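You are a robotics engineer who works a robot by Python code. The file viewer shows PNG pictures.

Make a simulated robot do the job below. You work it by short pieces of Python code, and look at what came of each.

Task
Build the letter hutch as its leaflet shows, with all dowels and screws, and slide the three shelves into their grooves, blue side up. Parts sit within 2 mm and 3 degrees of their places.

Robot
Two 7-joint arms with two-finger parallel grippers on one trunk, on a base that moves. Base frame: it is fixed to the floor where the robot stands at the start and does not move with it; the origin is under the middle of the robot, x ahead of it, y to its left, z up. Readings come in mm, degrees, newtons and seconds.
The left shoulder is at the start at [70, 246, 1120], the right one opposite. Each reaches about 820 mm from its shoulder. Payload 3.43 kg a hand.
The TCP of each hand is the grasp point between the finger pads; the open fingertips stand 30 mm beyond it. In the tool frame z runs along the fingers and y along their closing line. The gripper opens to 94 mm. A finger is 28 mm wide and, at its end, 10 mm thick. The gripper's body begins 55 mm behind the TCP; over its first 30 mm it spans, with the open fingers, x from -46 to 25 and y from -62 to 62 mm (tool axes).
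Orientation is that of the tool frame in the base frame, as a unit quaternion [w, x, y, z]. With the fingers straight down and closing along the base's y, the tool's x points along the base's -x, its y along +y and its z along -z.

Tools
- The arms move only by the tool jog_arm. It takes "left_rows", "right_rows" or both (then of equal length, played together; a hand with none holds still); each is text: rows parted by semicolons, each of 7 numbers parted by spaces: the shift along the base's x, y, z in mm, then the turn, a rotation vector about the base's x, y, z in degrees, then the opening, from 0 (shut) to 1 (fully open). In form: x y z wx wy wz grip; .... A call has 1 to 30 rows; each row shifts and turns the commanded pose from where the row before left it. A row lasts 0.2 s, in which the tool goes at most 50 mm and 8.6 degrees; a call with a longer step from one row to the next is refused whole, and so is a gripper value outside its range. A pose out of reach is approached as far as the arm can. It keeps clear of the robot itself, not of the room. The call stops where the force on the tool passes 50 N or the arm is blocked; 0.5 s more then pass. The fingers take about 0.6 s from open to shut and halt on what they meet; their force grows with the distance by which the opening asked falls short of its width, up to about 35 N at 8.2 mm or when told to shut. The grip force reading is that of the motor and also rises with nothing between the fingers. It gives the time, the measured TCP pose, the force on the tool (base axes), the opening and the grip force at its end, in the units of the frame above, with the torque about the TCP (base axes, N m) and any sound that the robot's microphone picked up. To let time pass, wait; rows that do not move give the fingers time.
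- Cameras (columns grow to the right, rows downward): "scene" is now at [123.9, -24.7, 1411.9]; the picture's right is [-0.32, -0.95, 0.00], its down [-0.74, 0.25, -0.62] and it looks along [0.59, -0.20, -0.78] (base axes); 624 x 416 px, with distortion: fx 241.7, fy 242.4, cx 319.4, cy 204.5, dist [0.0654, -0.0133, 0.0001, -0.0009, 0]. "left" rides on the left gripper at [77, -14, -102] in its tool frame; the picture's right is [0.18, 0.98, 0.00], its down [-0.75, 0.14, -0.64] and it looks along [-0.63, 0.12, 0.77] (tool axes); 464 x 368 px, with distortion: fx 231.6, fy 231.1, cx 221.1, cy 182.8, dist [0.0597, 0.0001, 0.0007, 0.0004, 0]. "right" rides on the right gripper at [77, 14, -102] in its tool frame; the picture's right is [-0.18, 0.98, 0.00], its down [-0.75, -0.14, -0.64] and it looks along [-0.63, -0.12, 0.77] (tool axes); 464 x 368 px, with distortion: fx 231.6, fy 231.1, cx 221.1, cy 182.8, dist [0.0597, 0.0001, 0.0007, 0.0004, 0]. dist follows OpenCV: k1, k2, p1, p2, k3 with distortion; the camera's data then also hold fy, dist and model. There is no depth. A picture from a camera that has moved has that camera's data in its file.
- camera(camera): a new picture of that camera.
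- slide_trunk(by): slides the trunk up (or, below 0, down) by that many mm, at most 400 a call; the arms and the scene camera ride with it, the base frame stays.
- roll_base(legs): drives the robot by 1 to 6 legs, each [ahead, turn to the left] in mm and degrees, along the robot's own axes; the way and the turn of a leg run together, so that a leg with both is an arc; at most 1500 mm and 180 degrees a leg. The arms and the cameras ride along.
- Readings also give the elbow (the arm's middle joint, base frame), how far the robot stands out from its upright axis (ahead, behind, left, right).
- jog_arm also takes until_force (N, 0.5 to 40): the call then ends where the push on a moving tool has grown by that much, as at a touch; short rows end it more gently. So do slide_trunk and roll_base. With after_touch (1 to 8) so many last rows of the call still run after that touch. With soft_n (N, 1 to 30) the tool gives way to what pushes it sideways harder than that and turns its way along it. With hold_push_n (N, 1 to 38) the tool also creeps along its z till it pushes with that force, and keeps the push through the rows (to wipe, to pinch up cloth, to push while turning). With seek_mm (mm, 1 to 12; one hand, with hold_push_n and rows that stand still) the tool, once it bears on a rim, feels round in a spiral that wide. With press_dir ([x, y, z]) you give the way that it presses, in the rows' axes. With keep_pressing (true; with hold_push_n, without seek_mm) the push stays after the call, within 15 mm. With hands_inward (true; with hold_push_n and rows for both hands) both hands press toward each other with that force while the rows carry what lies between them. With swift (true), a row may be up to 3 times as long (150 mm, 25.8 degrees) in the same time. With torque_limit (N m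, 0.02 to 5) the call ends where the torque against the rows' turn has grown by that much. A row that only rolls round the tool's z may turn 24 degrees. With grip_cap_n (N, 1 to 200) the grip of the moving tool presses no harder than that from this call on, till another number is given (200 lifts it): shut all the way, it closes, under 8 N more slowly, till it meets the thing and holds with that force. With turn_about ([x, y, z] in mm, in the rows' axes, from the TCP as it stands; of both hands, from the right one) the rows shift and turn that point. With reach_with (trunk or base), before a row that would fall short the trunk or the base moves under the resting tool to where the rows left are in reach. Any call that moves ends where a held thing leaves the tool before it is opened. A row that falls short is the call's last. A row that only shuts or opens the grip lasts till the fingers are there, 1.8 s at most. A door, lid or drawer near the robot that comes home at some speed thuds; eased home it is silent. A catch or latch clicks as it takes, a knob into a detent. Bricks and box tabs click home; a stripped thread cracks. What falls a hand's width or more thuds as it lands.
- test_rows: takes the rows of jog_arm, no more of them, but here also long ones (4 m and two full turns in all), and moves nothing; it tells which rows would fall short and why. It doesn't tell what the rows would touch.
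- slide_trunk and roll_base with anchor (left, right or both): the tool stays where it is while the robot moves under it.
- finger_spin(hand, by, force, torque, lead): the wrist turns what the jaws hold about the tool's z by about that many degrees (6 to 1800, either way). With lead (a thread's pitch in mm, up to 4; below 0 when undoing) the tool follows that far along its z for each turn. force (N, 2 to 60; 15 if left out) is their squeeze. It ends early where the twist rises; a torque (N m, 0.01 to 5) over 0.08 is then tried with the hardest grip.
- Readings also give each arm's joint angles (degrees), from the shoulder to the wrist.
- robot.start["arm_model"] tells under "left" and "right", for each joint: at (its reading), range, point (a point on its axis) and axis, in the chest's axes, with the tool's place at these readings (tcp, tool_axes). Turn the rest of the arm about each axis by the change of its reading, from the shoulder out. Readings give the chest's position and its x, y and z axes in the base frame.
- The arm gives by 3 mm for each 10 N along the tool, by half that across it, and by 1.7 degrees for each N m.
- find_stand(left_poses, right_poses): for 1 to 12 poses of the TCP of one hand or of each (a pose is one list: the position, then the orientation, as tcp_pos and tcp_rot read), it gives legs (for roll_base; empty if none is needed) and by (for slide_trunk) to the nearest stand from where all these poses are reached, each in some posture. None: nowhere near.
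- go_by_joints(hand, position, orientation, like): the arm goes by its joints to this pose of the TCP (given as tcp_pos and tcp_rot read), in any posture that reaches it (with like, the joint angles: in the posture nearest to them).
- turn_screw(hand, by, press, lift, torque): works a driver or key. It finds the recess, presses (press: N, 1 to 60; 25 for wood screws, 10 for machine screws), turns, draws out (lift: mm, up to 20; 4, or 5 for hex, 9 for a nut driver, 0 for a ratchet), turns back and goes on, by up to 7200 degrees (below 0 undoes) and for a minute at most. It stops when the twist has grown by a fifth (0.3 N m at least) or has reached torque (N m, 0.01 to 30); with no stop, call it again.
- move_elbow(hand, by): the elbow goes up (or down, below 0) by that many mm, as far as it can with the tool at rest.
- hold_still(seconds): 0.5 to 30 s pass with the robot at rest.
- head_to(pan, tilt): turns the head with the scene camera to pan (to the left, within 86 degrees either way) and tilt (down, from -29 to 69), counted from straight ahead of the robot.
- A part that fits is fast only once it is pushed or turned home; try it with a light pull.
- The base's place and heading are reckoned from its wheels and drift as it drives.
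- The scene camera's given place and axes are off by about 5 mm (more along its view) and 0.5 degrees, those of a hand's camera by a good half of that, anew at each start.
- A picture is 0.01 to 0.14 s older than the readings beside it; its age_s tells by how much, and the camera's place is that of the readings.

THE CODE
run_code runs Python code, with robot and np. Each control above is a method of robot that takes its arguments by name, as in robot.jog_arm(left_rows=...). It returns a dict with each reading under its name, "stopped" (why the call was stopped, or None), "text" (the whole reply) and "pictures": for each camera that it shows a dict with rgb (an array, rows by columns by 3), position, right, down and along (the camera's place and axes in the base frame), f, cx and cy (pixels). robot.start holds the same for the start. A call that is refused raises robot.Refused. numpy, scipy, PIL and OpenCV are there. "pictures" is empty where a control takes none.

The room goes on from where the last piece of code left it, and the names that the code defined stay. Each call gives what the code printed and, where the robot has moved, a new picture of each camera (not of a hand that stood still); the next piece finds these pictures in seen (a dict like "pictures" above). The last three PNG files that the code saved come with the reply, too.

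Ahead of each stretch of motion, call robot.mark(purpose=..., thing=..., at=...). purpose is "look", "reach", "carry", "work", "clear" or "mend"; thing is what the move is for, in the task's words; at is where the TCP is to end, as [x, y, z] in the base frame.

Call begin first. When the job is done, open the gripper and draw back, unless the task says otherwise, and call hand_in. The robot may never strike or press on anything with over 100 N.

Request:
begin()

```text
The code runs in /workdir/runs/start0.
t: 0.0
left_tcp_pos: [475.7, 343.1, 1069.8]
left_tcp_rot: [0.0, 0.0, 1.0, 0.0]
left_force: [0.4, 1.0, -0.5]
left_wrist_torque: [-0.01, -0.02, -0.01]
left_opening: 94.0
left_grasp_force: 0.0
left_joint angles: [164.3, 2.9, -13.4, 101.9, 21.4, -73.1, 6.2]
left_elbow: [179.2, 267.9, 1389.1]
right_tcp_pos: [402.9, -132.8, 1129.6]
right_tcp_rot: [0.0, 0.0, 1.0, 0.0]
right_force: [-0.3, -0.7, 0.2]
right_wrist_torque: [-0.01, 0.0, 0.0]
right_opening: 94.2
right_grasp_force: 0.0
right_joint angles: [145.1, 40.2, 63.3, 111.1, 97.1, 107.5, -154.0]
right_elbow: [216.9, -415.6, 1306.4]
trunk travel left (down, up): [-700.0, 140.0]
robot x, y, heading: [1.1, 4.7, 0.1]
stands out: [524.0, 272.0, 405.0, 486.0]
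chest position: [-0.0, -1.3, 1120.0]
chest axes: [[1.0, 0.0, -0.0001], [0.0, 1.0, 0.0], [0.0001, 0.0, 1.0]]
head pan, tilt: [-18.5, 51.5]
at 0 s; pictures: scene, right, left
```

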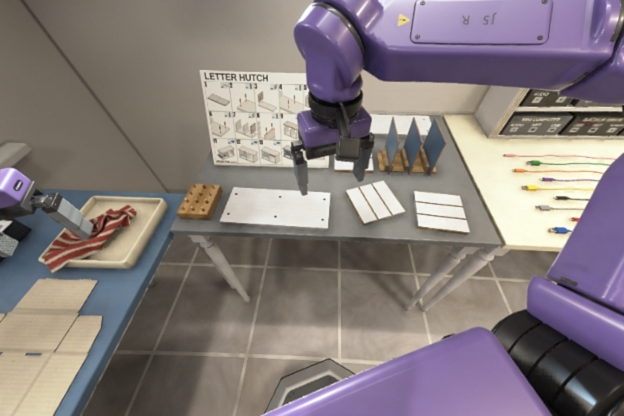

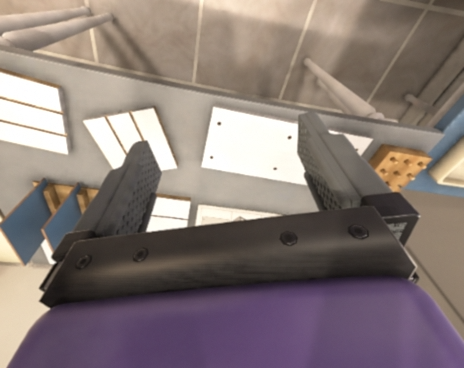

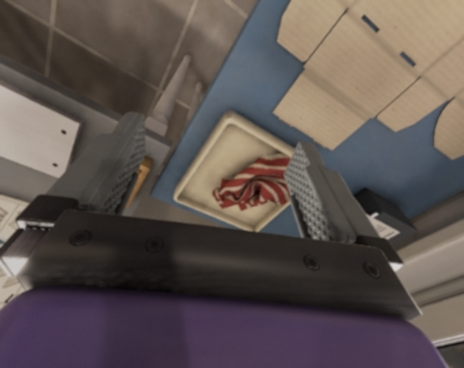

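```python
import json, os
from PIL import Image
import cv2
print(robot.start.keys())
print(robot.start['arm_model'])
print([a for a in dir(robot) if not a.startswith('_')])
p=robot.start['pictures']
for k in p: print(k,{a:b for a,b in p[k].items() if a!='rgb'})
def crop(pic,box,s,name):
    im=Image.fromarray(pic['rgb'] if isinstance(pic,dict) else pic).crop(box)
    im=im.resize((int(im.width*s),int(im.height*s)),Image.BICUBIC); im.save(name)
crop(p['scene'],(160,50,510,260),4,'a.png')
crop(p['scene'],(195,65,325,175),8,'b.png')
print(os.listdir('.'))
```

```text
dict_keys(['stopped', 'text', 't', 'left_tcp_pos', 'left_tcp_rot', 'left_force', 'left_wrist_torque', 'left_opening', 'left_grasp_force', 'left_joint angles', 'left_elbow', 'right_tcp_pos', 'right_tcp_rot', 'right_force', 'right_wrist_torque', 'right_opening', 'right_grasp_force', 'right_joint angles', 'right_elbow', 'trunk travel left (down, up)', 'robot x, y, heading', 'stands out', 'chest position', 'chest axes', 'head pan, tilt', 'pictures', 'arm_model'])
{'left': {'at': [164.27, 2.86, -13.38, 101.94, 21.38, -73.12, 6.22], 'range': [[-66.0, 170.0], [-23.0, 147.0], [-147.0, 147.0], [2.0, 144.0], [-164.0, 164.0], [-164.0, 164.0], [-172.0, 172.0]], 'point': [[69.9, 177.1, 0.1], [69.9, 246.3, 0.1], [93.4, 250.6, 83.6], [175.9, 267.6, 270.3], [281.2, 293.5, 246.5], [476.2, 342.6, 140.1], [476.2, 342.6, 85.1]], 'axis': [[0.0, -1.0, 0.0], [-0.9626, 0.0, 0.271], [-0.2706, -0.0499, -0.9614], [-0.2359, 0.9716, 0.016], [-0.8572, -0.2158, 0.4676], [-0.094, -0.8609, 0.5], [-0.0003, -0.0001, 1.0]], 'slides': [False, False, False, False, False, False, False], 'tcp': [476.2, 342.6, -49.9], 'tool_axes': [[-1.0, -0.0001, -0.0003], [-0.0001, 1.0, 0.0001], [0.0003, 0.0001, -1.0]]}, 'right': {'at': [145.06, 40.2, 63.3, 111.07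, 97.12, 107.54, -153.98], 'range': [[-66.0, 170.0], [-23.0, 147.0], [-147.0, 147.0], [2.0, 144.0], [-164.0, 164.0], [-164.0, 164.0], [-172.0, 172.0]], 'point': [[69.9, -177.1, 0.1], [69.9, -246.3, 0.1], [107.8, -302.4, 54.5], [217.2, -413.0, 187.8], [289.7, -330.6, 204.8], [402.2, -133.0, 199.3], [402.2, -133.0, 144.3]], 'axis': [[0.0, -1.0, 0.0], [0.8198, 0.0, -0.5726], [0.4373, -0.6455, 0.6261], [-0.5663, 0.3432, 0.7494], [0.4947, 0.8687, -0.024], [-0.3798, 0.7782, -0.5002], [0.0001, 0.0, -1.0]], 'slides': [False, False, False, False, False, False, False], 'tcp': [402.2, -133.0, 9.3], 'tool_axes': [[-1.0, 0.0, -0.0001], [0.0, 1.0, 0.0], [0.0001, 0.0, -1.0]]}}
['Refused', 'start']
scene {'position': array([ 123.9,  -24.7, 1411.9]), 'right': array([-3.172e-01, -9.484e-01,  1.000e-04]), 'down': array([-0.7421,  0.2481, -0.6226]), 'along': array([ 0.5905, -0.1975, -0.7825]), 'f': 241.7, 'cx': 319.4, 'cy': 204.5, 'fy': 242.4, 'dist': array([ 0.0654, -0.0133,  0.0001, -0.0009,  0.    ]), 'model': 'radial', 'age_s': 0.026}
right {'position': array([ 326.7, -118. , 1229.3]), 'right': array([1.837e-01, 9.830e-01, 4.000e-04]), 'down': array([ 0.7541, -0.1412,  0.6414]), 'along': array([ 0.6305, -0.1175, -0.7672]), 'f': 231.6, 'cx': 221.1, 'cy': 182.8, 'fy': 231.1, 'dist': array([0.0597, 0.0001, 0.0007, 0.0004, 0.    ]), 'model': 'radial', 'age_s': 0.046}
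left {'position': array([ 400.1,  327.9, 1172.7]), 'right': array([-1.843e-01,  9.829e-01,  1.000e-04]), 'down': array([0.7539, 0.1412, 0.6417]), 'along': array([ 0.6307,  0.1183, -0.767 ]), 'f': 231.6, 'cx': 221.1, 'cy': 182.8, 'fy': 231.1, 'dist': array([0.0597, 0.0001, 0.0007, 0.0004, 0.    ]), 'model': 'radial', 'age_s': 0.023}
['now.json', '.link', '.new', 'a.png', '.mark', '.shown', 'printed.txt', 'pics', 'b.png']
at 0 s; pictures: a.png, b.png
```

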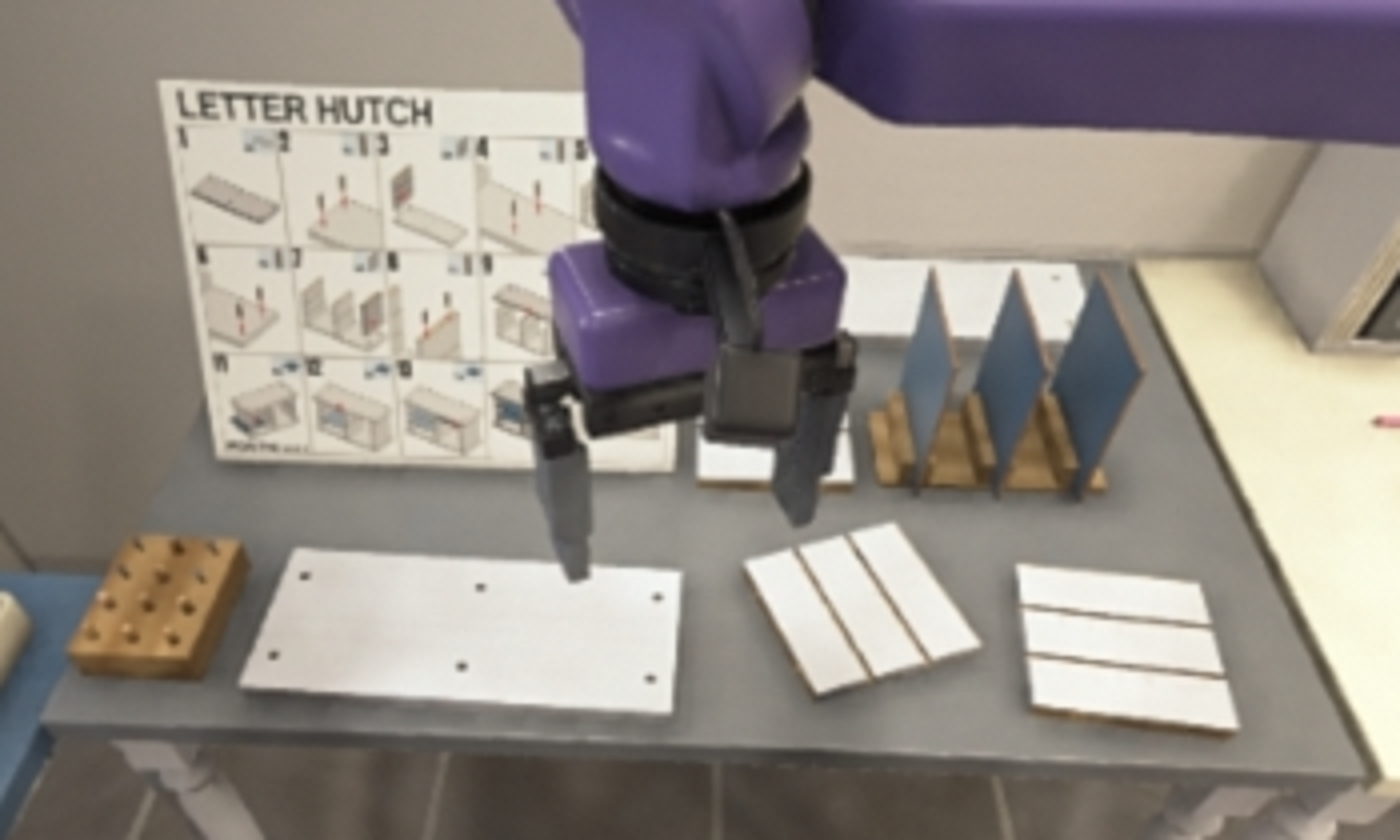

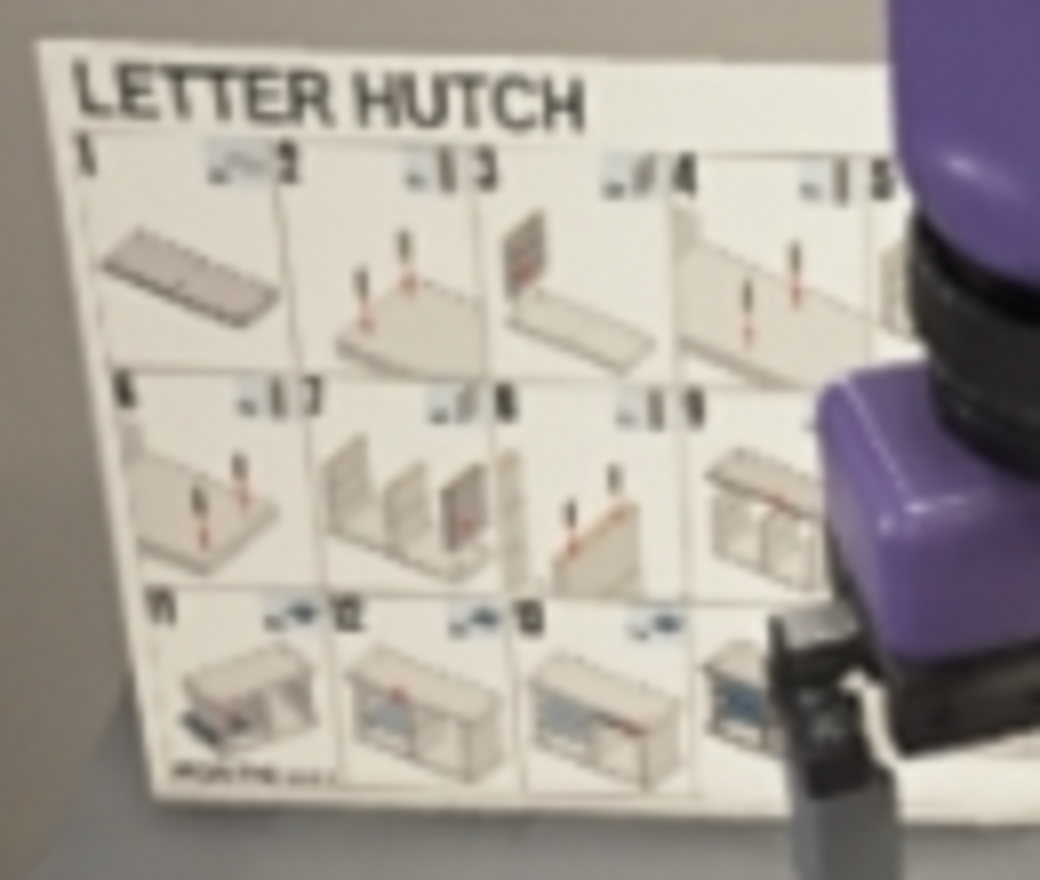

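```python
from scipy.spatial.transform import Rotation as Rot
from scipy.optimize import least_squares
np.set_printoptions(precision=2,suppress=True,linewidth=160)
def K(p): return np.array([[p['f'],0,p['cx']],[0,p['fy'],p['cy']],[0,0,1.]])
def Rc(p):
    M=np.array([p['right'],p['down'],p['along']]).T
    u,s,vt=np.linalg.svd(M); return u@vt
def ray(p,uv):
    uv=np.array(uv,float).reshape(-1,1,2)
    n=cv2.undistortPointsIter(uv,K(p),np.array(p['dist'],float),None,None,(3,50,1e-9)).reshape(-1,2)
    d=np.c_[n,np.ones(len(n))]@Rc(p).T
    d/=np.linalg.norm(d,axis=1)[:,None]
    return d if len(d)>1 else d[0]
def proj(p,X):
    X=np.array(X,float).reshape(-1,3)
    c=(X-p['position'])@Rc(p)
    uv,_=cv2.projectPoints(c.reshape(-1,1,3),np.zeros(3),np.zeros(3),K(p),np.array(p['dist'],float))
    uv=uv.reshape(-1,2); return uv if len(uv)>1 else uv[0]
def onz(p,uv,z):
    d=np.atleast_2d(ray(p,uv)); o=np.array(p['position'])
    r=o+d*((z-o[2])/d[:,2])[:,None]
    return r if len(r)>1 else r[0]
def onplane(p,uv,P0,n):
    d=np.atleast_2d(ray(p,uv)); o=np.array(p['position']); n=np.array(n,float)
    r=o+d*(((np.array(P0)-o)@n)/(d@n))[:,None]
    return r if len(r)>1 else r[0]
def tri(obs):
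    A=np.zeros((3,3));b=np.zeros(3)
    for p,uv in obs:
        d=ray(p,uv);M=np.eye(3)-np.outer(d,d);A+=M;b+=M@p['position']
    X=np.linalg.solve(A,b)
    return X,[np.round(proj(p,X)-uv,2) for p,uv in obs]
from PIL import ImageDraw
def zoom(pic,box,s,name,pts=None,grid=10,lines=None):
    rgb=pic['rgb'] if isinstance(pic,dict) else pic
    x0,y0,x1,y1=[int(v) for v in box]
    im=Image.fromarray(rgb).crop((x0,y0,x1,y1)); im=im.resize((im.width*s,im.height*s),Image.BICUBIC)
    d=ImageDraw.Draw(im)
    f=lambda u,v:((u-x0+.5)*s,(v-y0+.5)*s)
    if grid:
        for u in range((x0//grid+1)*grid,x1,grid):
            a=f(u,0)[0]; d.line([a,0,a,6],fill=(255,0,0)); d.text((a+1,7),str(u),fill=(255,0,0))
        for v in range((y0//grid+1)*grid,y1,grid):
            a=f(0,v)[1]; d.line([0,a,6,a],fill=(255,0,0)); d.text((8,a-5),str(v),fill=(255,0,0))
    if pts is not None:
        for u,v in np.atleast_2d(pts):
            a,b=f(u,v); d.line([a-4,b,a+4,b],fill=(0,255,0)); d.line([a,b-4,a,b+4],fill=(0,255,0))
    if lines is not None:
        for L in lines:
            d.line([f(u,v) for u,v in L],fill=(255,0,255))
    im.save(name)
P0=robot.start['pictures']
zoom(P0['right'],(0,60,464,290),3,'a.png',grid=20)
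zoom(P0['scene'],(170,170,340,240),8,'b.png')
zoom(P0['scene'],(325,105,485,245),8,'c.png')
```

```text
at 0 s; pictures: a.png, b.png, c.png
```

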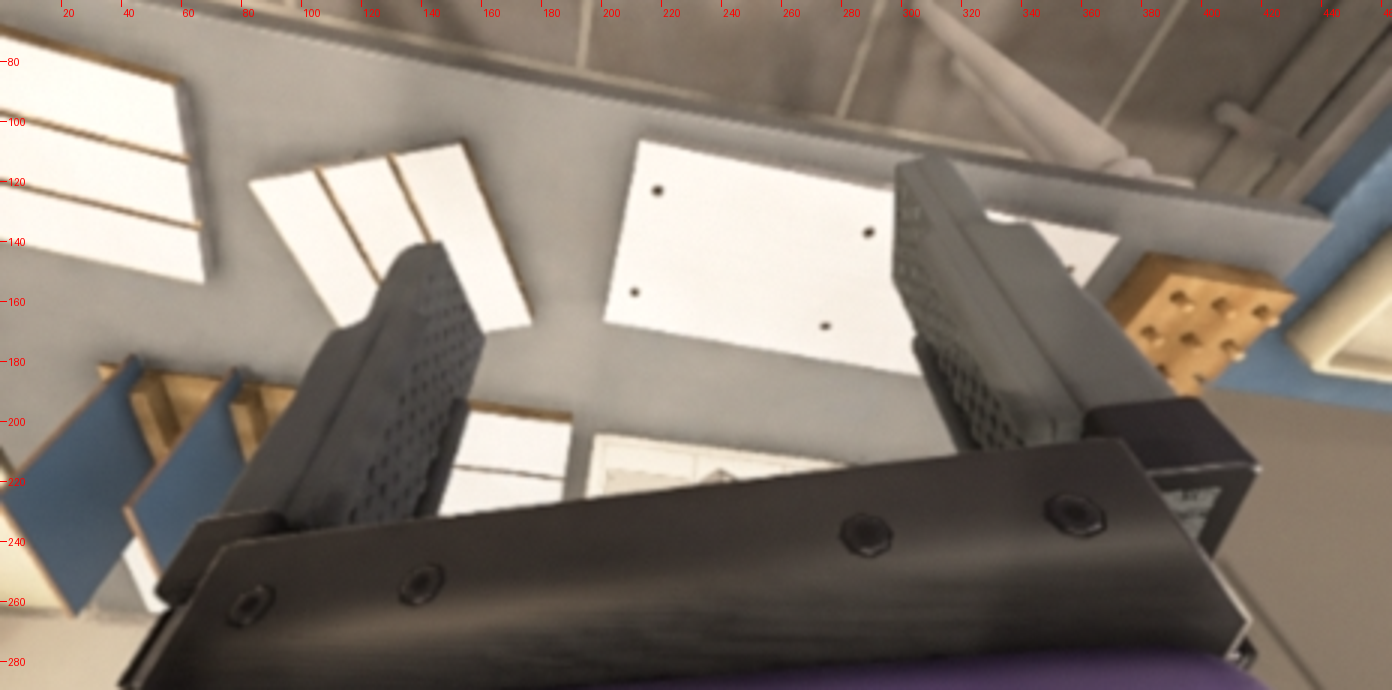

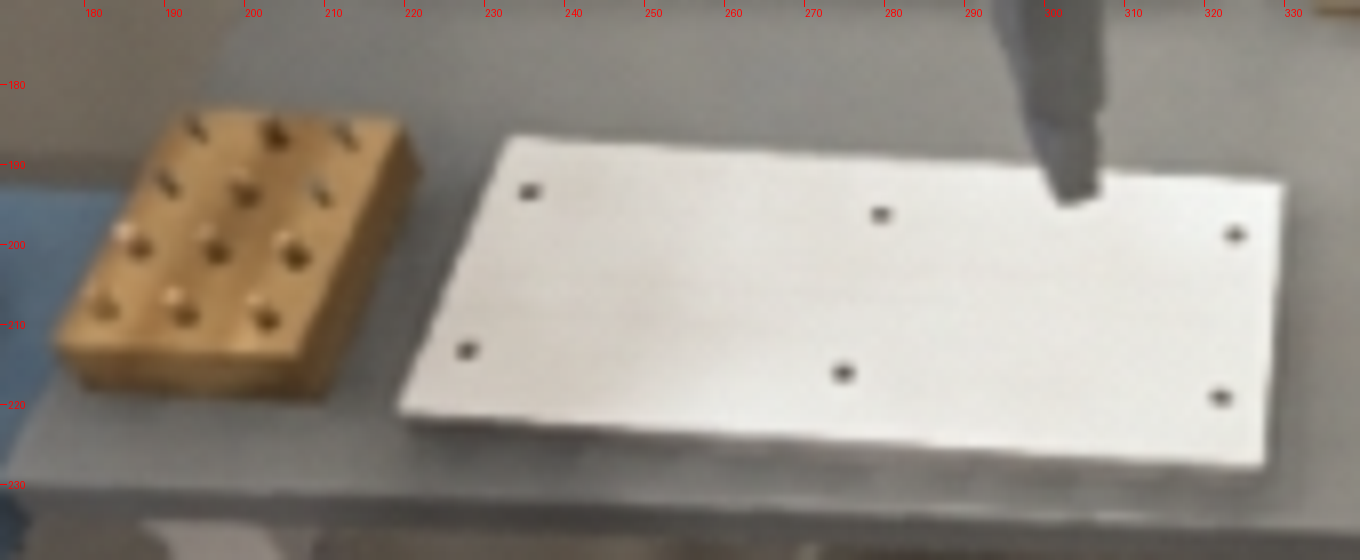

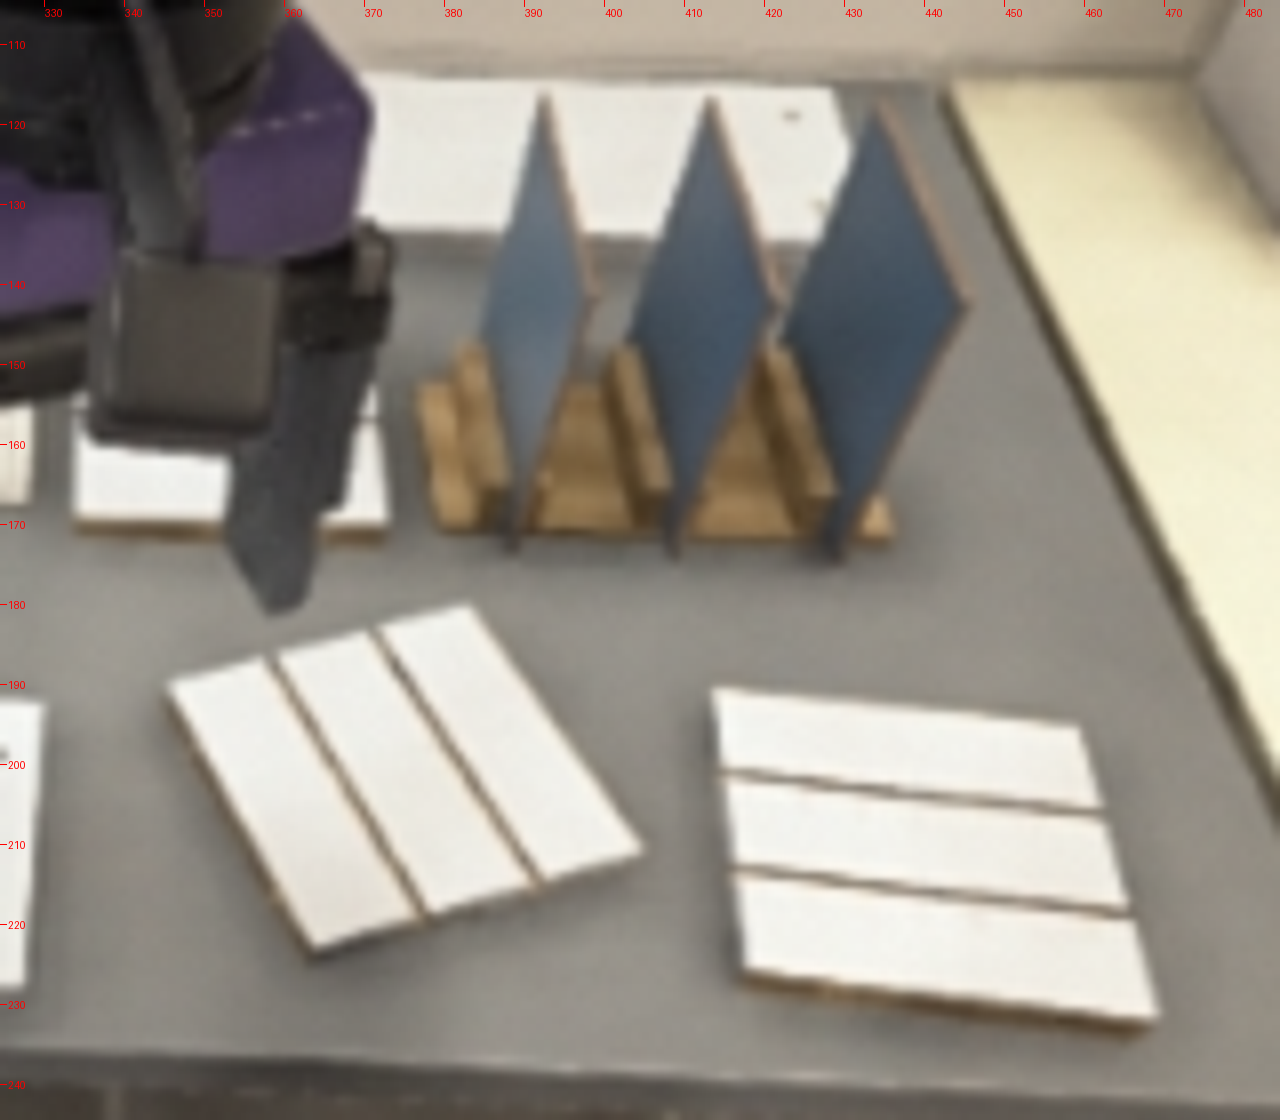

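```python
def blob(pic,uv,r=3,dark=True):
    g=cv2.cvtColor(pic['rgb'],cv2.COLOR_RGB2GRAY).astype(float)
    uv=np.array(uv,float)
    for _ in range(3):
        u,v=np.round(uv).astype(int)
        w=g[v-r:v+r+1,u-r:u+r+1]
        bg=np.median(np.r_[w[0],w[-1],w[:,0],w[:,-1]])
        a=(bg-w) if dark else (w-bg)
        a=np.clip(a-0.25*a.max(),0,None)
        yy,xx=np.mgrid[v-r:v+r+1,u-r:u+r+1]
        uv=np.array([(a*xx).sum(),(a*yy).sum()])/a.sum()
    return uv
S,Rr,Ll=P0['scene'],P0['right'],P0['left']
for a,b in [((322,219),(218.5,122.7)),((323.8,198.7),(211,156.7)),((274.9,216),(288.9,136.7)),((279.6,196.2),(274.6,168))]:
    print(tri([(S,blob(S,a)),(Rr,blob(Rr,b))]))
print(tri([(S,(327.5,227.8)),(Rr,(212.5,105.8))]))
print(tri([(S,(416.9,225.3)),(Rr,(58,87.5))]))
```

```text
(array([ 511.49, -159.75,  828.24]), [array([-1.04, -0.38]), array([-1.58, -0.83])])
(array([ 572.92, -186.72,  841.95]), [array([-0.89, -0.43]), array([-1.3 , -0.81])])
(array([561.36, -32.16, 834.77]), [array([-0.46, -0.49]), array([-0.61, -0.83])])
(array([626.35, -61.87, 840.46]), [array([-0.27, -0.39]), array([-0.34, -0.61])])
(array([ 477.96, -164.43,  828.49]), [array([-1.06, -0.27]), array([-1.67, -0.69])])
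(array([ 411.87, -421.92,  808.69]), [array([-0.89,  0.71]), array([-1.84,  0.88])])
at 0 s; pictures: none, as the robot has not moved
```

```python
def ortho(p,z,c,ang,w,h,res,name=None,grid=50):
    # top view; image up = direction ang, centre c
    a=np.radians(ang); f=np.array([np.cos(a),np.sin(a)]); l=np.array([-np.sin(a),np.cos(a)])
    nu,nv=int(w/res),int(h/res)
    uu,vv=np.meshgrid((np.arange(nu)-nu/2+.5)*res,(np.arange(nv)-nv/2+.5)*res)
    XY=np.array(c[:2])+(-uu[...,None])*l+(-vv[...,None])*f
    X=np.dstack([XY,np.full(uu.shape,z)]).reshape(-1,3)
    cc=(X-p['position'])@Rc(p)
    x=cc[:,0]/cc[:,2];y=cc[:,1]/cc[:,2];k=p['dist'];r2=x*x+y*y
    g=1+k[0]*r2+k[1]*r2**2
    xd=x*g+2*k[2]*x*y+k[3]*(r2+2*x*x); yd=y*g+k[2]*(r2+2*y*y)+2*k[3]*x*y
    mu=(xd*p['f']+p['cx']); mv=(yd*p['fy']+p['cy']); bad=(cc[:,2]<1)|(r2>4); mu[bad]=-9
    im=cv2.remap(p['rgb'],mu.reshape(nv,nu).astype('f4'),mv.reshape(nv,nu).astype('f4'),cv2.INTER_CUBIC)
    if name:
        I=Image.fromarray(im); d=ImageDraw.Draw(I)
        if grid:
            cf,cl=np.array(c[:2])@f,np.array(c[:2])@l
            for s in np.arange(np.ceil((cl-w/2)/grid)*grid,cl+w/2,grid):
                u=nu/2-(s-cl)/res; d.line([u,0,u,8],fill=(255,0,0)); d.text((u+2,8),'%d'%s,fill=(255,0,0))
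                for t in np.arange(np.ceil((cf-h/2)/grid)*grid,cf+h/2,grid):
                    v=nv/2-(t-cf)/res; d.ellipse([u-1,v-1,u+1,v+1],fill=(255,0,0))
            for t in np.arange(np.ceil((cf-h/2)/grid)*grid,cf+h/2,grid):
                v=nv/2-(t-cf)/res; d.line([0,v,8,v],fill=(255,0,0)); d.text((10,v-5),'%d'%t,fill=(255,0,0))
        I.save(name)
    return im
print(onz(S,[(172,230),(503,244),(442,115),(219,221),(327.5,227.8),(330,192.3),(233,186.4)],830))
ortho(S,830,(560,-200),-21,1700,1300,1.3,'a.png',100)
print(onz(S,[(280,378),(330,358),(354,373),(265,412)],150))
```

```text
[[ 607.22  245.38  830.  ]
 [ 282.19 -591.02  830.  ]
 [ 855.76 -816.25  830.  ]
 [ 597.32  122.4   830.  ]
 [ 475.23 -166.64  830.  ]
 [ 599.47 -219.61  830.  ]
 [ 722.62   70.11  830.  ]]
[[ 253.66  104.59  150.  ]
 [ 250.9  -116.5   150.  ]
 [ 170.47 -194.8   150.  ]
 [ 171.25  180.97  150.  ]]
at 0 s; pictures: a.png
```

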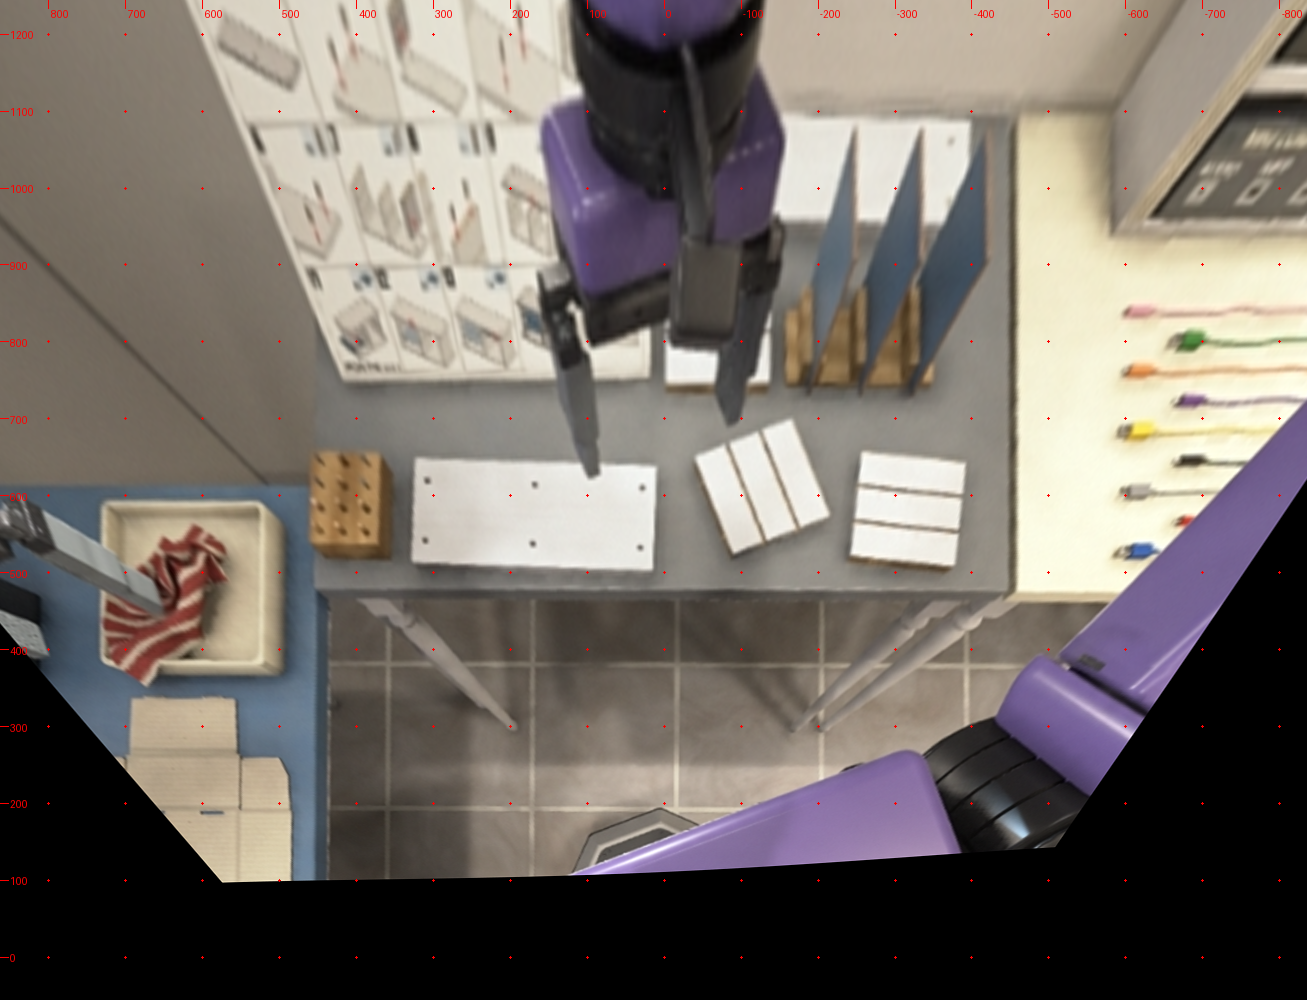

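```python
ST=dict(robot.start)
TH=np.radians(-21.0)
RT=Rot.from_euler('z',TH).as_matrix()   # table frame -> base
def W(p): return RT@np.array(p,float)
def T(p): return np.array(p,float)@RT
def q2R(q): return Rot.from_quat([q[1],q[2],q[3],q[0]]).as_matrix()
def R2q(R):
    q=Rot.from_matrix(R).as_quat(); return [q[3],q[0],q[1],q[2]]
def rx(a): return Rot.from_euler('x',a,degrees=True).as_matrix()
def ry(a): return Rot.from_euler('y',a,degrees=True).as_matrix()
def rz(a): return Rot.from_euler('z',a,degrees=True).as_matrix()
DOWN=np.diag([-1.,1,-1])
GR={'left':1.0,'right':1.0}
def upd(r):
    for k,v in r.items():
        if k!='pictures': ST[k]=v
    return r
def pose(h): return T(ST[h+'_tcp_pos']), RT.T@q2R(ST[h+'_tcp_rot'])
def tpic(p):
    q=dict(p)
    for k in ('position','right','down','along'): q[k]=T(p[k])
    return q
PICS=[]
def cam(c):
    r=robot.camera(camera=c); p=tpic(r['pictures'][c]); p['name']=c
    if c!='scene': p['tcp']=pose(c)
    PICS.append(p); return p
def show(h):
    p,R=pose(h)
    print(h,'pos',p,'z',R[:,2].round(3).tolist(),'y',R[:,1].round(3).tolist(),'F',T(ST[h+'_force']),'Tq',T(ST[h+'_wrist_torque']),'open',ST[h+'_opening'],ST[h+'_grasp_force'],'\n   j',ST[h+'_joint angles'],'elb',T(ST[h+'_elbow']),'stop',ST.get('stopped'))
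def path(h,wps,v=40,w=8,n=None,start=None):
    # wps: list of (pos,R or None,grip or None[,v]) in the table frame -> list of rows (base axes)
    p,R=start if start is not None else pose(h); g=GR[h]; rows=[]
    for wp in wps:
        p1=p if wp[0] is None else np.array(wp[0],float); R1=R if wp[1] is None else wp[1]; g1=g if wp[2] is None else wp[2]
        vv=wp[3] if len(wp)>3 else v
        rv=Rot.from_matrix(R1@R.T).as_rotvec(degrees=True)
        k=max(1,int(np.ceil(np.linalg.norm(p1-p)/vv-1e-6)),int(np.ceil(np.linalg.norm(rv)/w-1e-6)))
        if n: k=max(k,n)
        for i in range(k): rows.append(np.r_[W(p1-p)/k,W(rv)/k,g1])
        p,R,g=p1,R1,g1
    return rows
def txt(rows): return '; '.join(' '.join('%.4f'%x for x in r) for r in rows)
def run(h,rows,**kw):
    for i in range(0,len(rows),30):
        r=upd(robot.jog_arm(**{h+'_rows':txt(rows[i:i+30])},**kw)); GR[h]=rows[i:i+30][-1][6]
        if r['stopped']: print('STOP',r['stopped']); break
    return r
def go(h,wps,v=40,w=8,**kw): return run(h,path(h,wps,v,w),**kw)
def test(h,wps,start=None):
    rows=path(h,wps,v=2000,w=60,start=start); return robot.test_rows(**{h+'_rows':txt(rows)})['text']
def mark(pur,thing,at): robot.mark(purpose=pur,thing=thing,at=[float(x) for x in W(at)])
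mark('reach','letter hutch parts',[403,-133,1130])
r=upd(robot.roll_base(legs=[[0,-21]])); print(r['text'])
mark('reach','side panel',[400,-330,1060])
go('right',[([400,-330,1060],DOWN,1)]); show('right')
mark('look','leaflet',[400,-330,1060])
upd(robot.head_to(pan=0,tilt=48))
S1=cam('scene'); zoom(S1,(130,40,520,280),4,'a.png',grid=20)
```

```text
t: 2.0
left_tcp_pos: [568.3, 145.9, 1069.1]
left_tcp_rot: [-0.001, 0.185, 0.983, 0.0]
left_force: [-0.2, -0.3, -0.1]
left_wrist_torque: [-0.02, -0.01, 0.01]
left_opening: 94.0
left_grasp_force: 0.1
left_joint angles: [164.3, 2.8, -13.3, 102.0, 21.4, -73.0, 6.2]
left_elbow: [261.0, 185.3, 1392.2]
right_tcp_pos: [326.9, -270.6, 1129.1]
right_tcp_rot: [0.0, 0.184, 0.983, 0.0]
right_force: [0.2, -1.3, -0.5]
right_wrist_torque: [0.02, -0.02, 0.0]
right_opening: 94.2
right_grasp_force: 0.1
right_joint angles: [145.1, 40.3, 63.2, 111.1, 97.1, 107.5, -154.0]
right_elbow: [51.2, -464.0, 1306.9]
trunk travel left (down, up): [-700.0, 140.0]
robot x, y, heading: [-0.8, 0.7, -21.1]
stands out: [524.0, 272.0, 404.0, 487.0]
chest position: [-0.2, -1.8, 1120.0]
chest axes: [[0.9321, -0.3623, -0.0001], [0.3623, 0.9321, 0.0005], [-0.0001, -0.0005, 1.0]]
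head pan, tilt: [-18.5, 51.5]
right pos [ 398.54 -296.25 1067.5 ] z [0.0, 0.0, -1.0] y [0.004, 1.0, 0.0] F [ 0.22 -0.02 -0.7 ] Tq [ 0.   -0.01  0.  ] open 94.2 0.1 
   j [169.5, 59.3, 25.8, 120.9, 90.4, 102.9, -172.7] elb [ 124.3  -488.72 1270.9 ] stop None
at 5 s; pictures: scene, right, left, a.png
```

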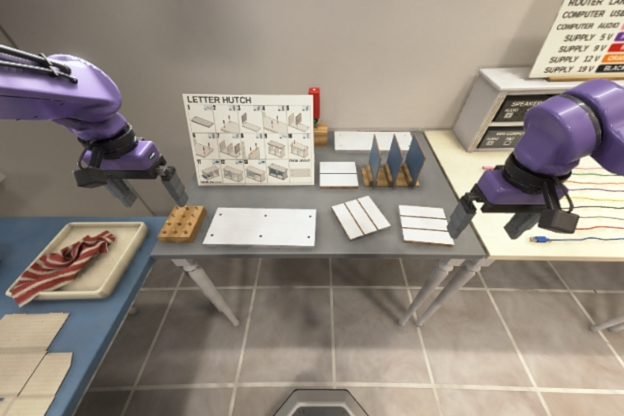

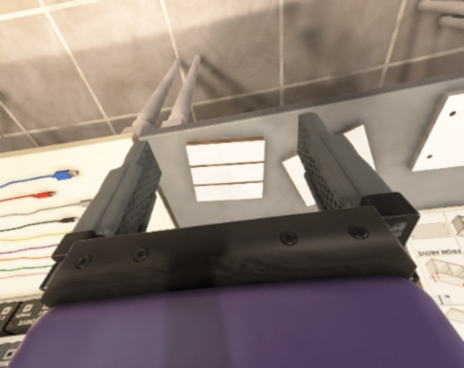

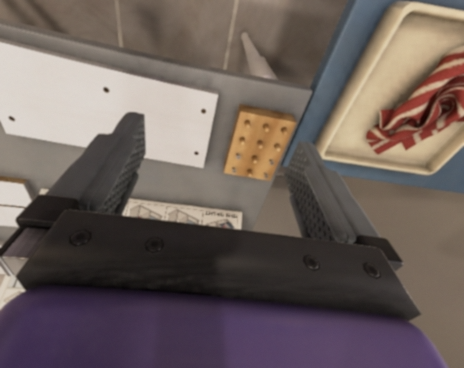

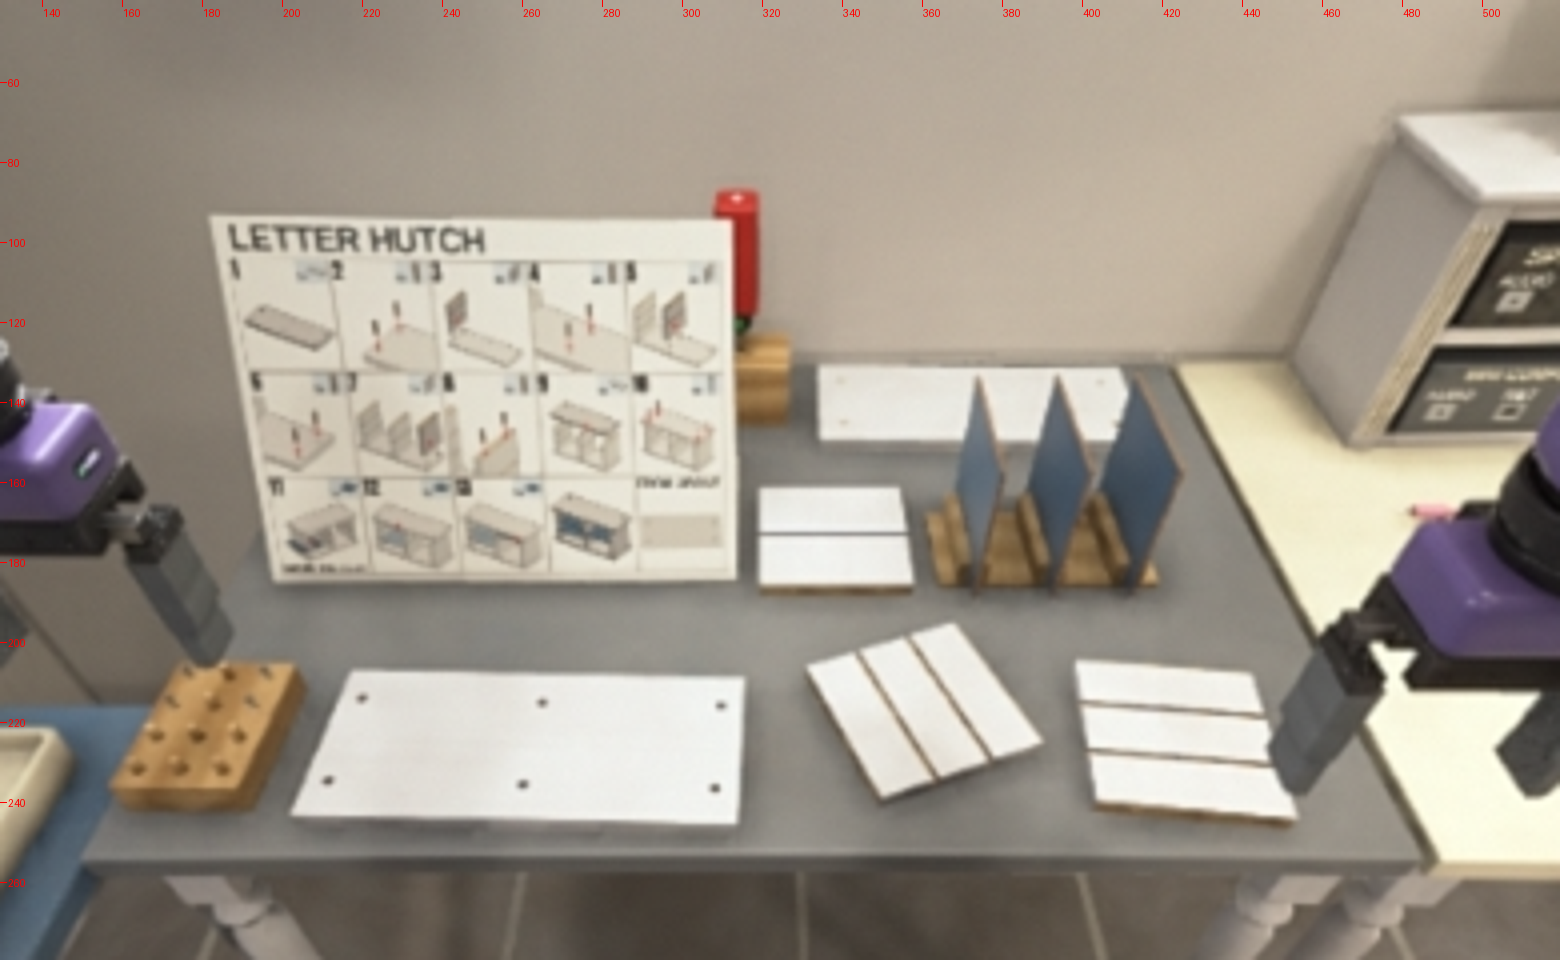

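```python
L1=cam('left'); R1=cam('right')
for a,b in [((211.5,234.2),(203,110.5)),((220,213.6),(196,152)),((260,235.2),(106,90)),((309.6,215.5),(12,119))]:
    print(tri([(S1,blob(S1,a)),(L1,blob(L1,b))]))
print(tri([(S1,blob(S1,(308,236.2))),(R1,blob(R1,(452,113)))]))
print(tri([(S1,blob(S1,(309.6,215.5))),(R1,blob(R1,(429,156)))]))
zoom(L1,(150,80,320,240),7,'a.png'); zoom(R1,(170,110,400,230),6,'b.png')
AM=robot.start['arm_model']
def fk(h,q,full=False):
    m=AM[h]; R=np.eye(3); t=np.zeros(3); pts=[]; axs=[]
    for i in range(7):
        a=np.array(m['axis'][i]); a=a/np.linalg.norm(a); p=np.array(m['point'][i])
        pts.append(R@p+t); axs.append(R@a)
        Ri=Rot.from_rotvec(a*np.radians(q[i]-m['at'][i])).as_matrix()
        t=R@(p-Ri@p)+t; R=R@Ri
    P=R@np.array(m['tcp'])+t; O=R@np.array(m['tool_axes']).T
    return (P,O,np.array(pts),np.array(axs)) if full else (P,O)
def chest(): return T(ST['chest position']), RT.T@np.array(ST['chest axes']).T
c,C=chest()
for h in ('left','right'):
    P,O=fk(h,ST[h+'_joint angles']); print(c+C@P,pose(h)[0],(C@O).round(2).tolist())
```

```text
(array([558.67, 323.93, 804.13]), [array([-0.5 ,  0.78]), array([-0.89,  1.39])])
(array([642.95, 321.85, 800.42]), [array([-0.18,  0.51]), array([-0.37,  0.84])])
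(array([552.  , 176.33, 806.99]), [array([-0.25,  0.63]), array([-0.53,  1.22])])
(array([626.79,  28.06, 808.99]), [array([-0.06,  0.33]), array([-0.22,  0.65])])
(array([538.58,  29.8 , 821.38]), [array([0.02, 0.31]), array([0.08, 0.61])])
(array([616.98,  27.34, 820.75]), [array([-0.01,  0.38]), array([0.08, 0.7 ])])
[ 478.62  338.66 1070.1 ] [ 478.28  340.41 1069.  ] [[-1.0, 0.0, 0.0], [0.0, 1.0, 0.0], [-0.0, 0.0, -1.0]]
[ 398.82 -298.39 1068.92] [ 398.54 -296.25 1067.5 ] [[-1.0, 0.0, -0.0], [0.0, 1.0, 0.0], [0.0, 0.0, -1.0]]
at 5 s; pictures: a.png, b.png
```

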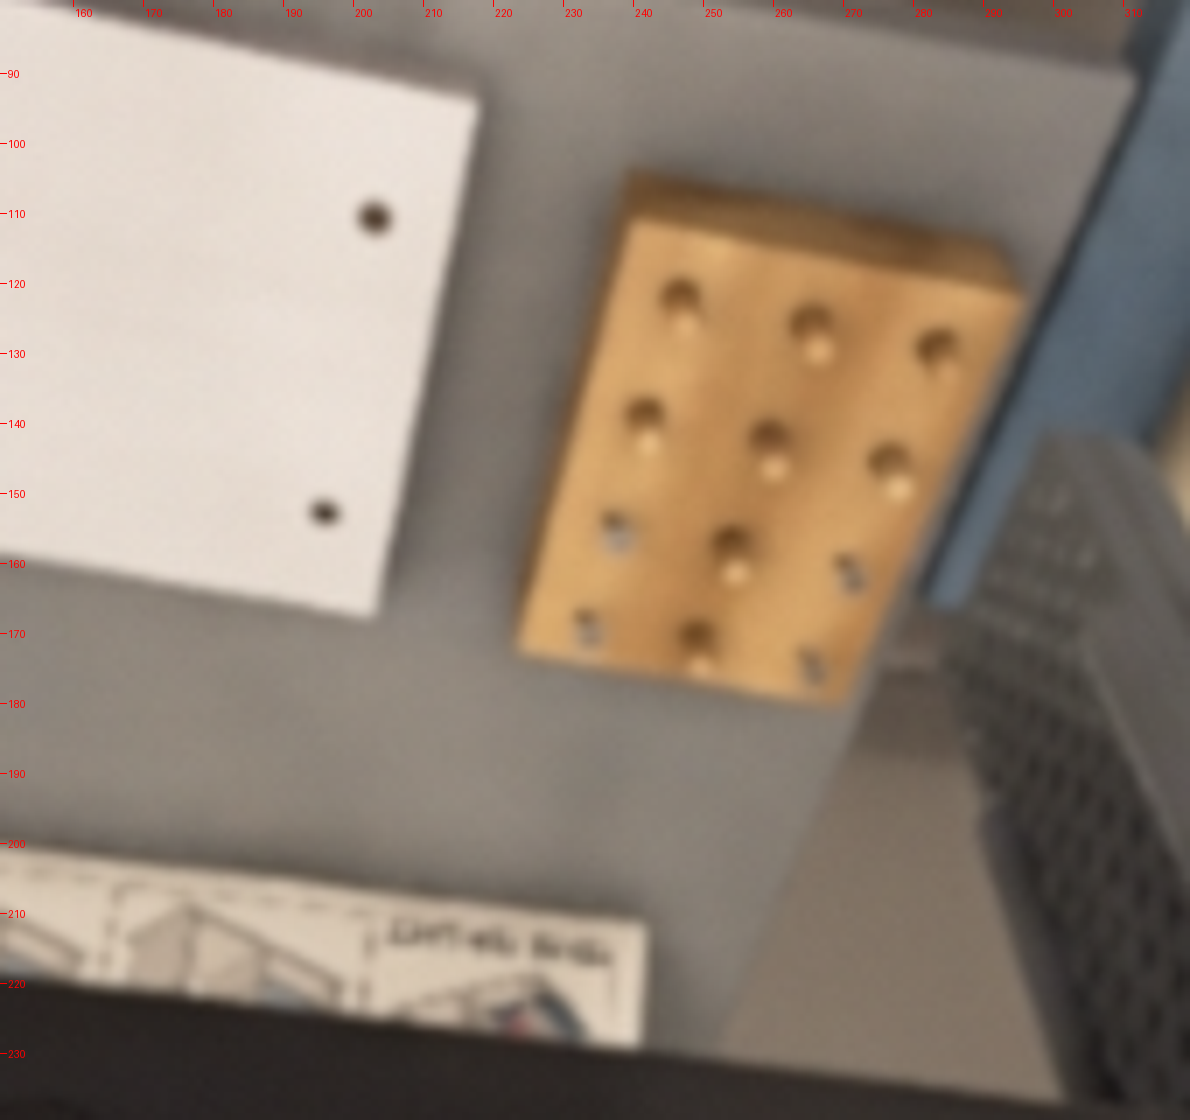

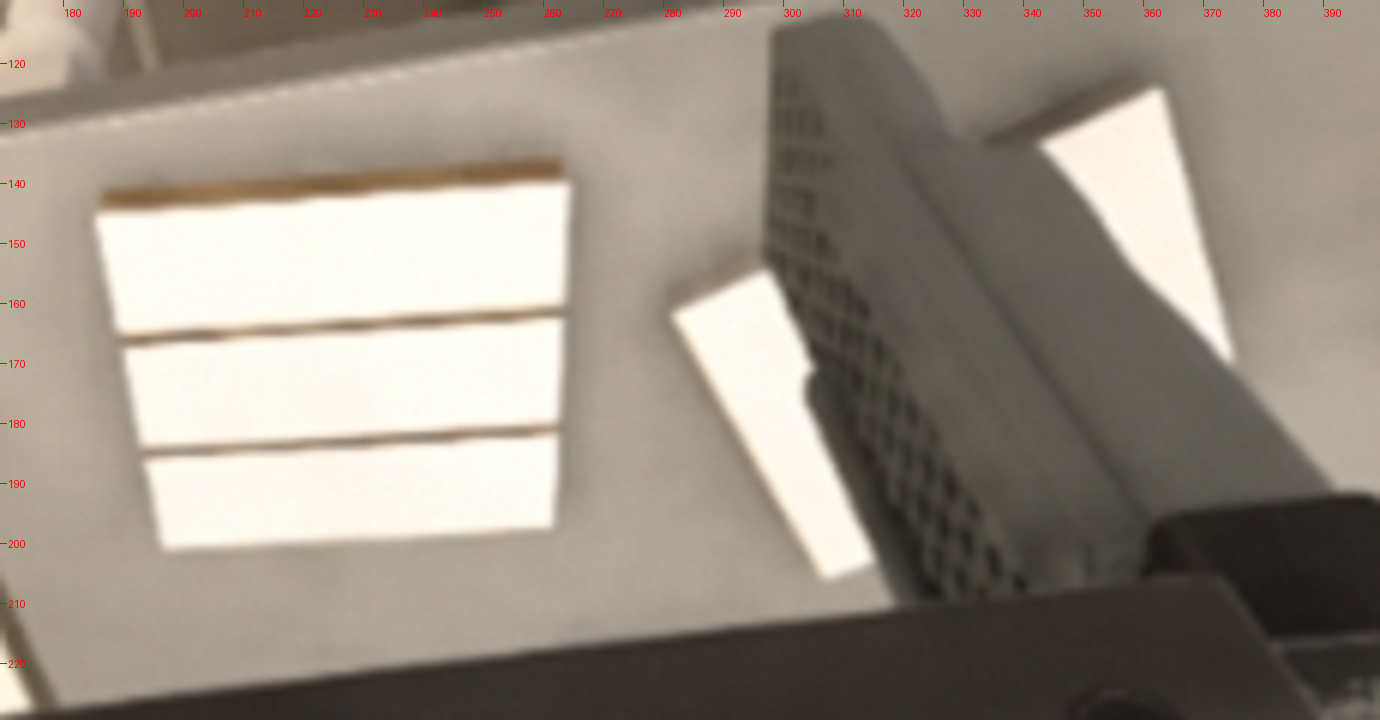

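```python
b=onz(S1,[(197.5,185),(313.5,184)],800); print(b)
t=onplane(S1,(181.5,93),b[0],[0,1,0]); print(t, onplane(S1,(312.3,94.3),t,[1,0,0]))
print('table',onz(S1,[(150,254),(485,253.5),(421,130.5)],800))
print('top',onz(S1,[(334,149.3),(409,149),(334,130.5),(409.5,131.3)],815))
print('p3',onz(S1,[(319,185.5),(357.7,185.5),(354,161),(319,161)],815))
print('p2',onz(S1,[(331,206),(368,195),(390,224.6),(350,239)],815))
print('p1',onz(S1,[(398.3,204),(442.5,207.5),(454,244),(403.5,239.3)],815))
print('bot',onz(S1,[(202,243),(313.5,245),(315.5,208.5),(217.5,206.7)],815))
def handcam(h,p,R):
    base=L1 if h=='left' else R1
    p0,R0=base['tcp']; q=dict(base); M=R@R0.T
    q['position']=np.array(p)+M@(base['position']-p0)
    for k in ('right','down','along'): q[k]=M@base[k]
    return q
Rl=ry(-50)@DOWN
print(Rl[:,2])
for pp in ([620,225,960],[650,225,950],[600,225,960]):
    print(pp,proj(handcam('left',pp,Rl),[b[0],b[1],t,[t[0],b[1][1],t[2]]]).round(0).tolist())
print(test('left',[([620,225,960],Rl,1)]))
```

```text
[[783.25 438.57 800.  ]
 [788.    17.74 800.  ]]
[ 935.91  438.57 1059.72] [ 935.91   18.2  1060.77]
table [[ 500.87  475.51  800.  ]
 [ 497.01 -472.6   800.  ]
 [1143.07 -476.71  800.  ]]
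top [[ 982.37  -66.39  815.  ]
 [ 979.92 -377.79  815.  ]
 [1126.3   -72.8   815.  ]
 [1113.37 -412.65  815.  ]]
p3 [[ 764.09   -2.58  815.  ]
 [ 763.23 -141.67  815.  ]
 [ 903.66 -142.36  815.  ]
 [ 904.68   -3.18  815.  ]]
p2 [[ 665.46  -42.11  815.  ]
 [ 715.57 -171.97  815.  ]
 [ 587.67 -221.92  815.  ]
 [ 534.86  -93.45  815.  ]]
p1 [[ 673.22 -266.52  815.  ]
 [ 657.14 -405.17  815.  ]
 [ 518.23 -389.39  815.  ]
 [ 533.74 -250.33  815.  ]]
bot [[525.1  335.91 815.  ]
 [514.67  14.39 815.  ]
 [654.73   9.41 815.  ]
 [664.45 330.75 815.  ]]
[ 0.77  0.   -0.64]
[620, 225, 960] [[382.0, 82.0], [39.0, 9.0], [300.0, 244.0], [76.0, 218.0]]
[650, 225, 950] [[402.0, 79.0], [17.0, -5.0], [307.0, 254.0], [65.0, 227.0]]
[600, 225, 960] [[370.0, 88.0], [51.0, 21.0], [296.0, 241.0], [81.0, 216.0]]
every row is in reach
at 5 s; pictures: scene
```

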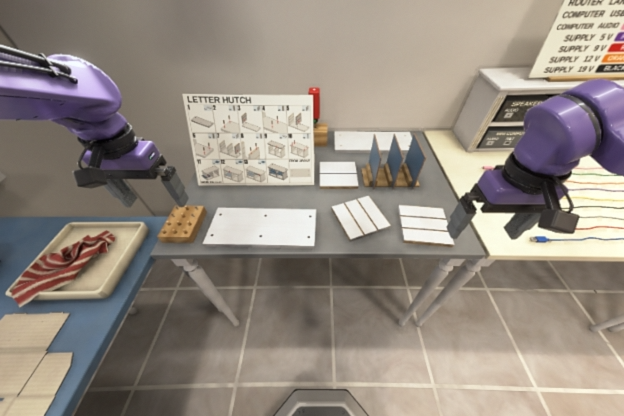

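```python
LB=np.array([785.,438.5,800]); LU=np.array([0.5,0,0.866]); 
def leaf(a,b): return LB+np.array([0,-a,0])+LU*b
cs=[leaf(10,8),leaf(410,8),leaf(10,255),leaf(410,255)]
for tilt,pp in [(40,[690,240,965]),(45,[690,240,960]),(35,[690,240,975]),(40,[710,240,955])]:
  for roll in (0,10,-10):
    Rl=ry(-tilt)@DOWN@rz(roll)
    q=handcam('left',pp,Rl)
    print(tilt,roll,pp,proj(q,cs).round(0).tolist(),q['position'])
```

```text
40 0 [690, 240, 965] [[386.0, 82.0], [-1.0, -5.0], [317.0, 257.0], [31.0, 227.0]] [564.73 225.66 991.91]
40 10 [690, 240, 965] [[401.0, 49.0], [15.0, 42.0], [351.0, 246.0], [70.0, 244.0]] [563.73 239.54 991.08]
40 -10 [690, 240, 965] [[369.0, 111.0], [-13.0, -62.0], [286.0, 264.0], [-14.0, 202.0]] [567.55 212.22 994.28]
45 0 [690, 240, 960] [[397.0, 72.0], [-14.0, -24.0], [316.0, 247.0], [36.0, 215.0]] [562.86 225.66 975.89]
45 10 [690, 240, 960] [[412.0, 35.0], [2.0, 28.0], [348.0, 235.0], [73.0, 234.0]] [561.94 239.54 974.97]
45 -10 [690, 240, 960] [[380.0, 103.0], [-25.0, -87.0], [286.0, 255.0], [-5.0, 190.0]] [565.46 212.22 978.5 ]
35 0 [690, 240, 975] [[376.0, 89.0], [12.0, 9.0], [319.0, 264.0], [26.0, 234.0]] [ 567.55  225.66 1012.73]
35 10 [690, 240, 975] [[391.0, 58.0], [27.0, 52.0], [353.0, 253.0], [67.0, 252.0]] [ 566.49  239.54 1011.98]
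35 -10 [690, 240, 975] [[360.0, 115.0], [0.0, -43.0], [287.0, 271.0], [-21.0, 210.0]] [ 570.57  212.22 1014.84]
40 0 [710, 240, 955] [[403.0, 80.0], [-25.0, -19.0], [325.0, 267.0], [17.0, 235.0]] [584.73 225.66 981.91]
40 10 [710, 240, 955] [[419.0, 42.0], [-6.0, 35.0], [360.0, 255.0], [59.0, 254.0]] [583.73 239.54 981.08]
40 -10 [710, 240, 955] [[384.0, 111.0], [-39.0, -85.0], [292.0, 274.0], [-32.0, 210.0]] [587.55 212.22 984.28]
at 5 s; pictures: none, as the robot has not moved
```

```python
def f(x):
    q=handcam('left',x[:3],ry(-x[3])@DOWN@rz(9))
    return np.r_[(proj(q,cs)-np.array([[420,12],[25,12],[390,208],[55,208]])).ravel(),(x[3]-55)*1.0]
s=least_squares(f,[660,240,960,55]); print(s.x,s.fun)
Rl=ry(-s.x[3])@DOWN@rz(9)
print(test('left',[(s.x[:3],Rl,1)]))
```

```text
[ 723.73  223.13 1022.3    32.22] [ -2.4   -4.14   7.28 -18.14 -16.57  17.74  10.89  11.74 -22.78]
every row is in reach
at 5 s; pictures: scene
```

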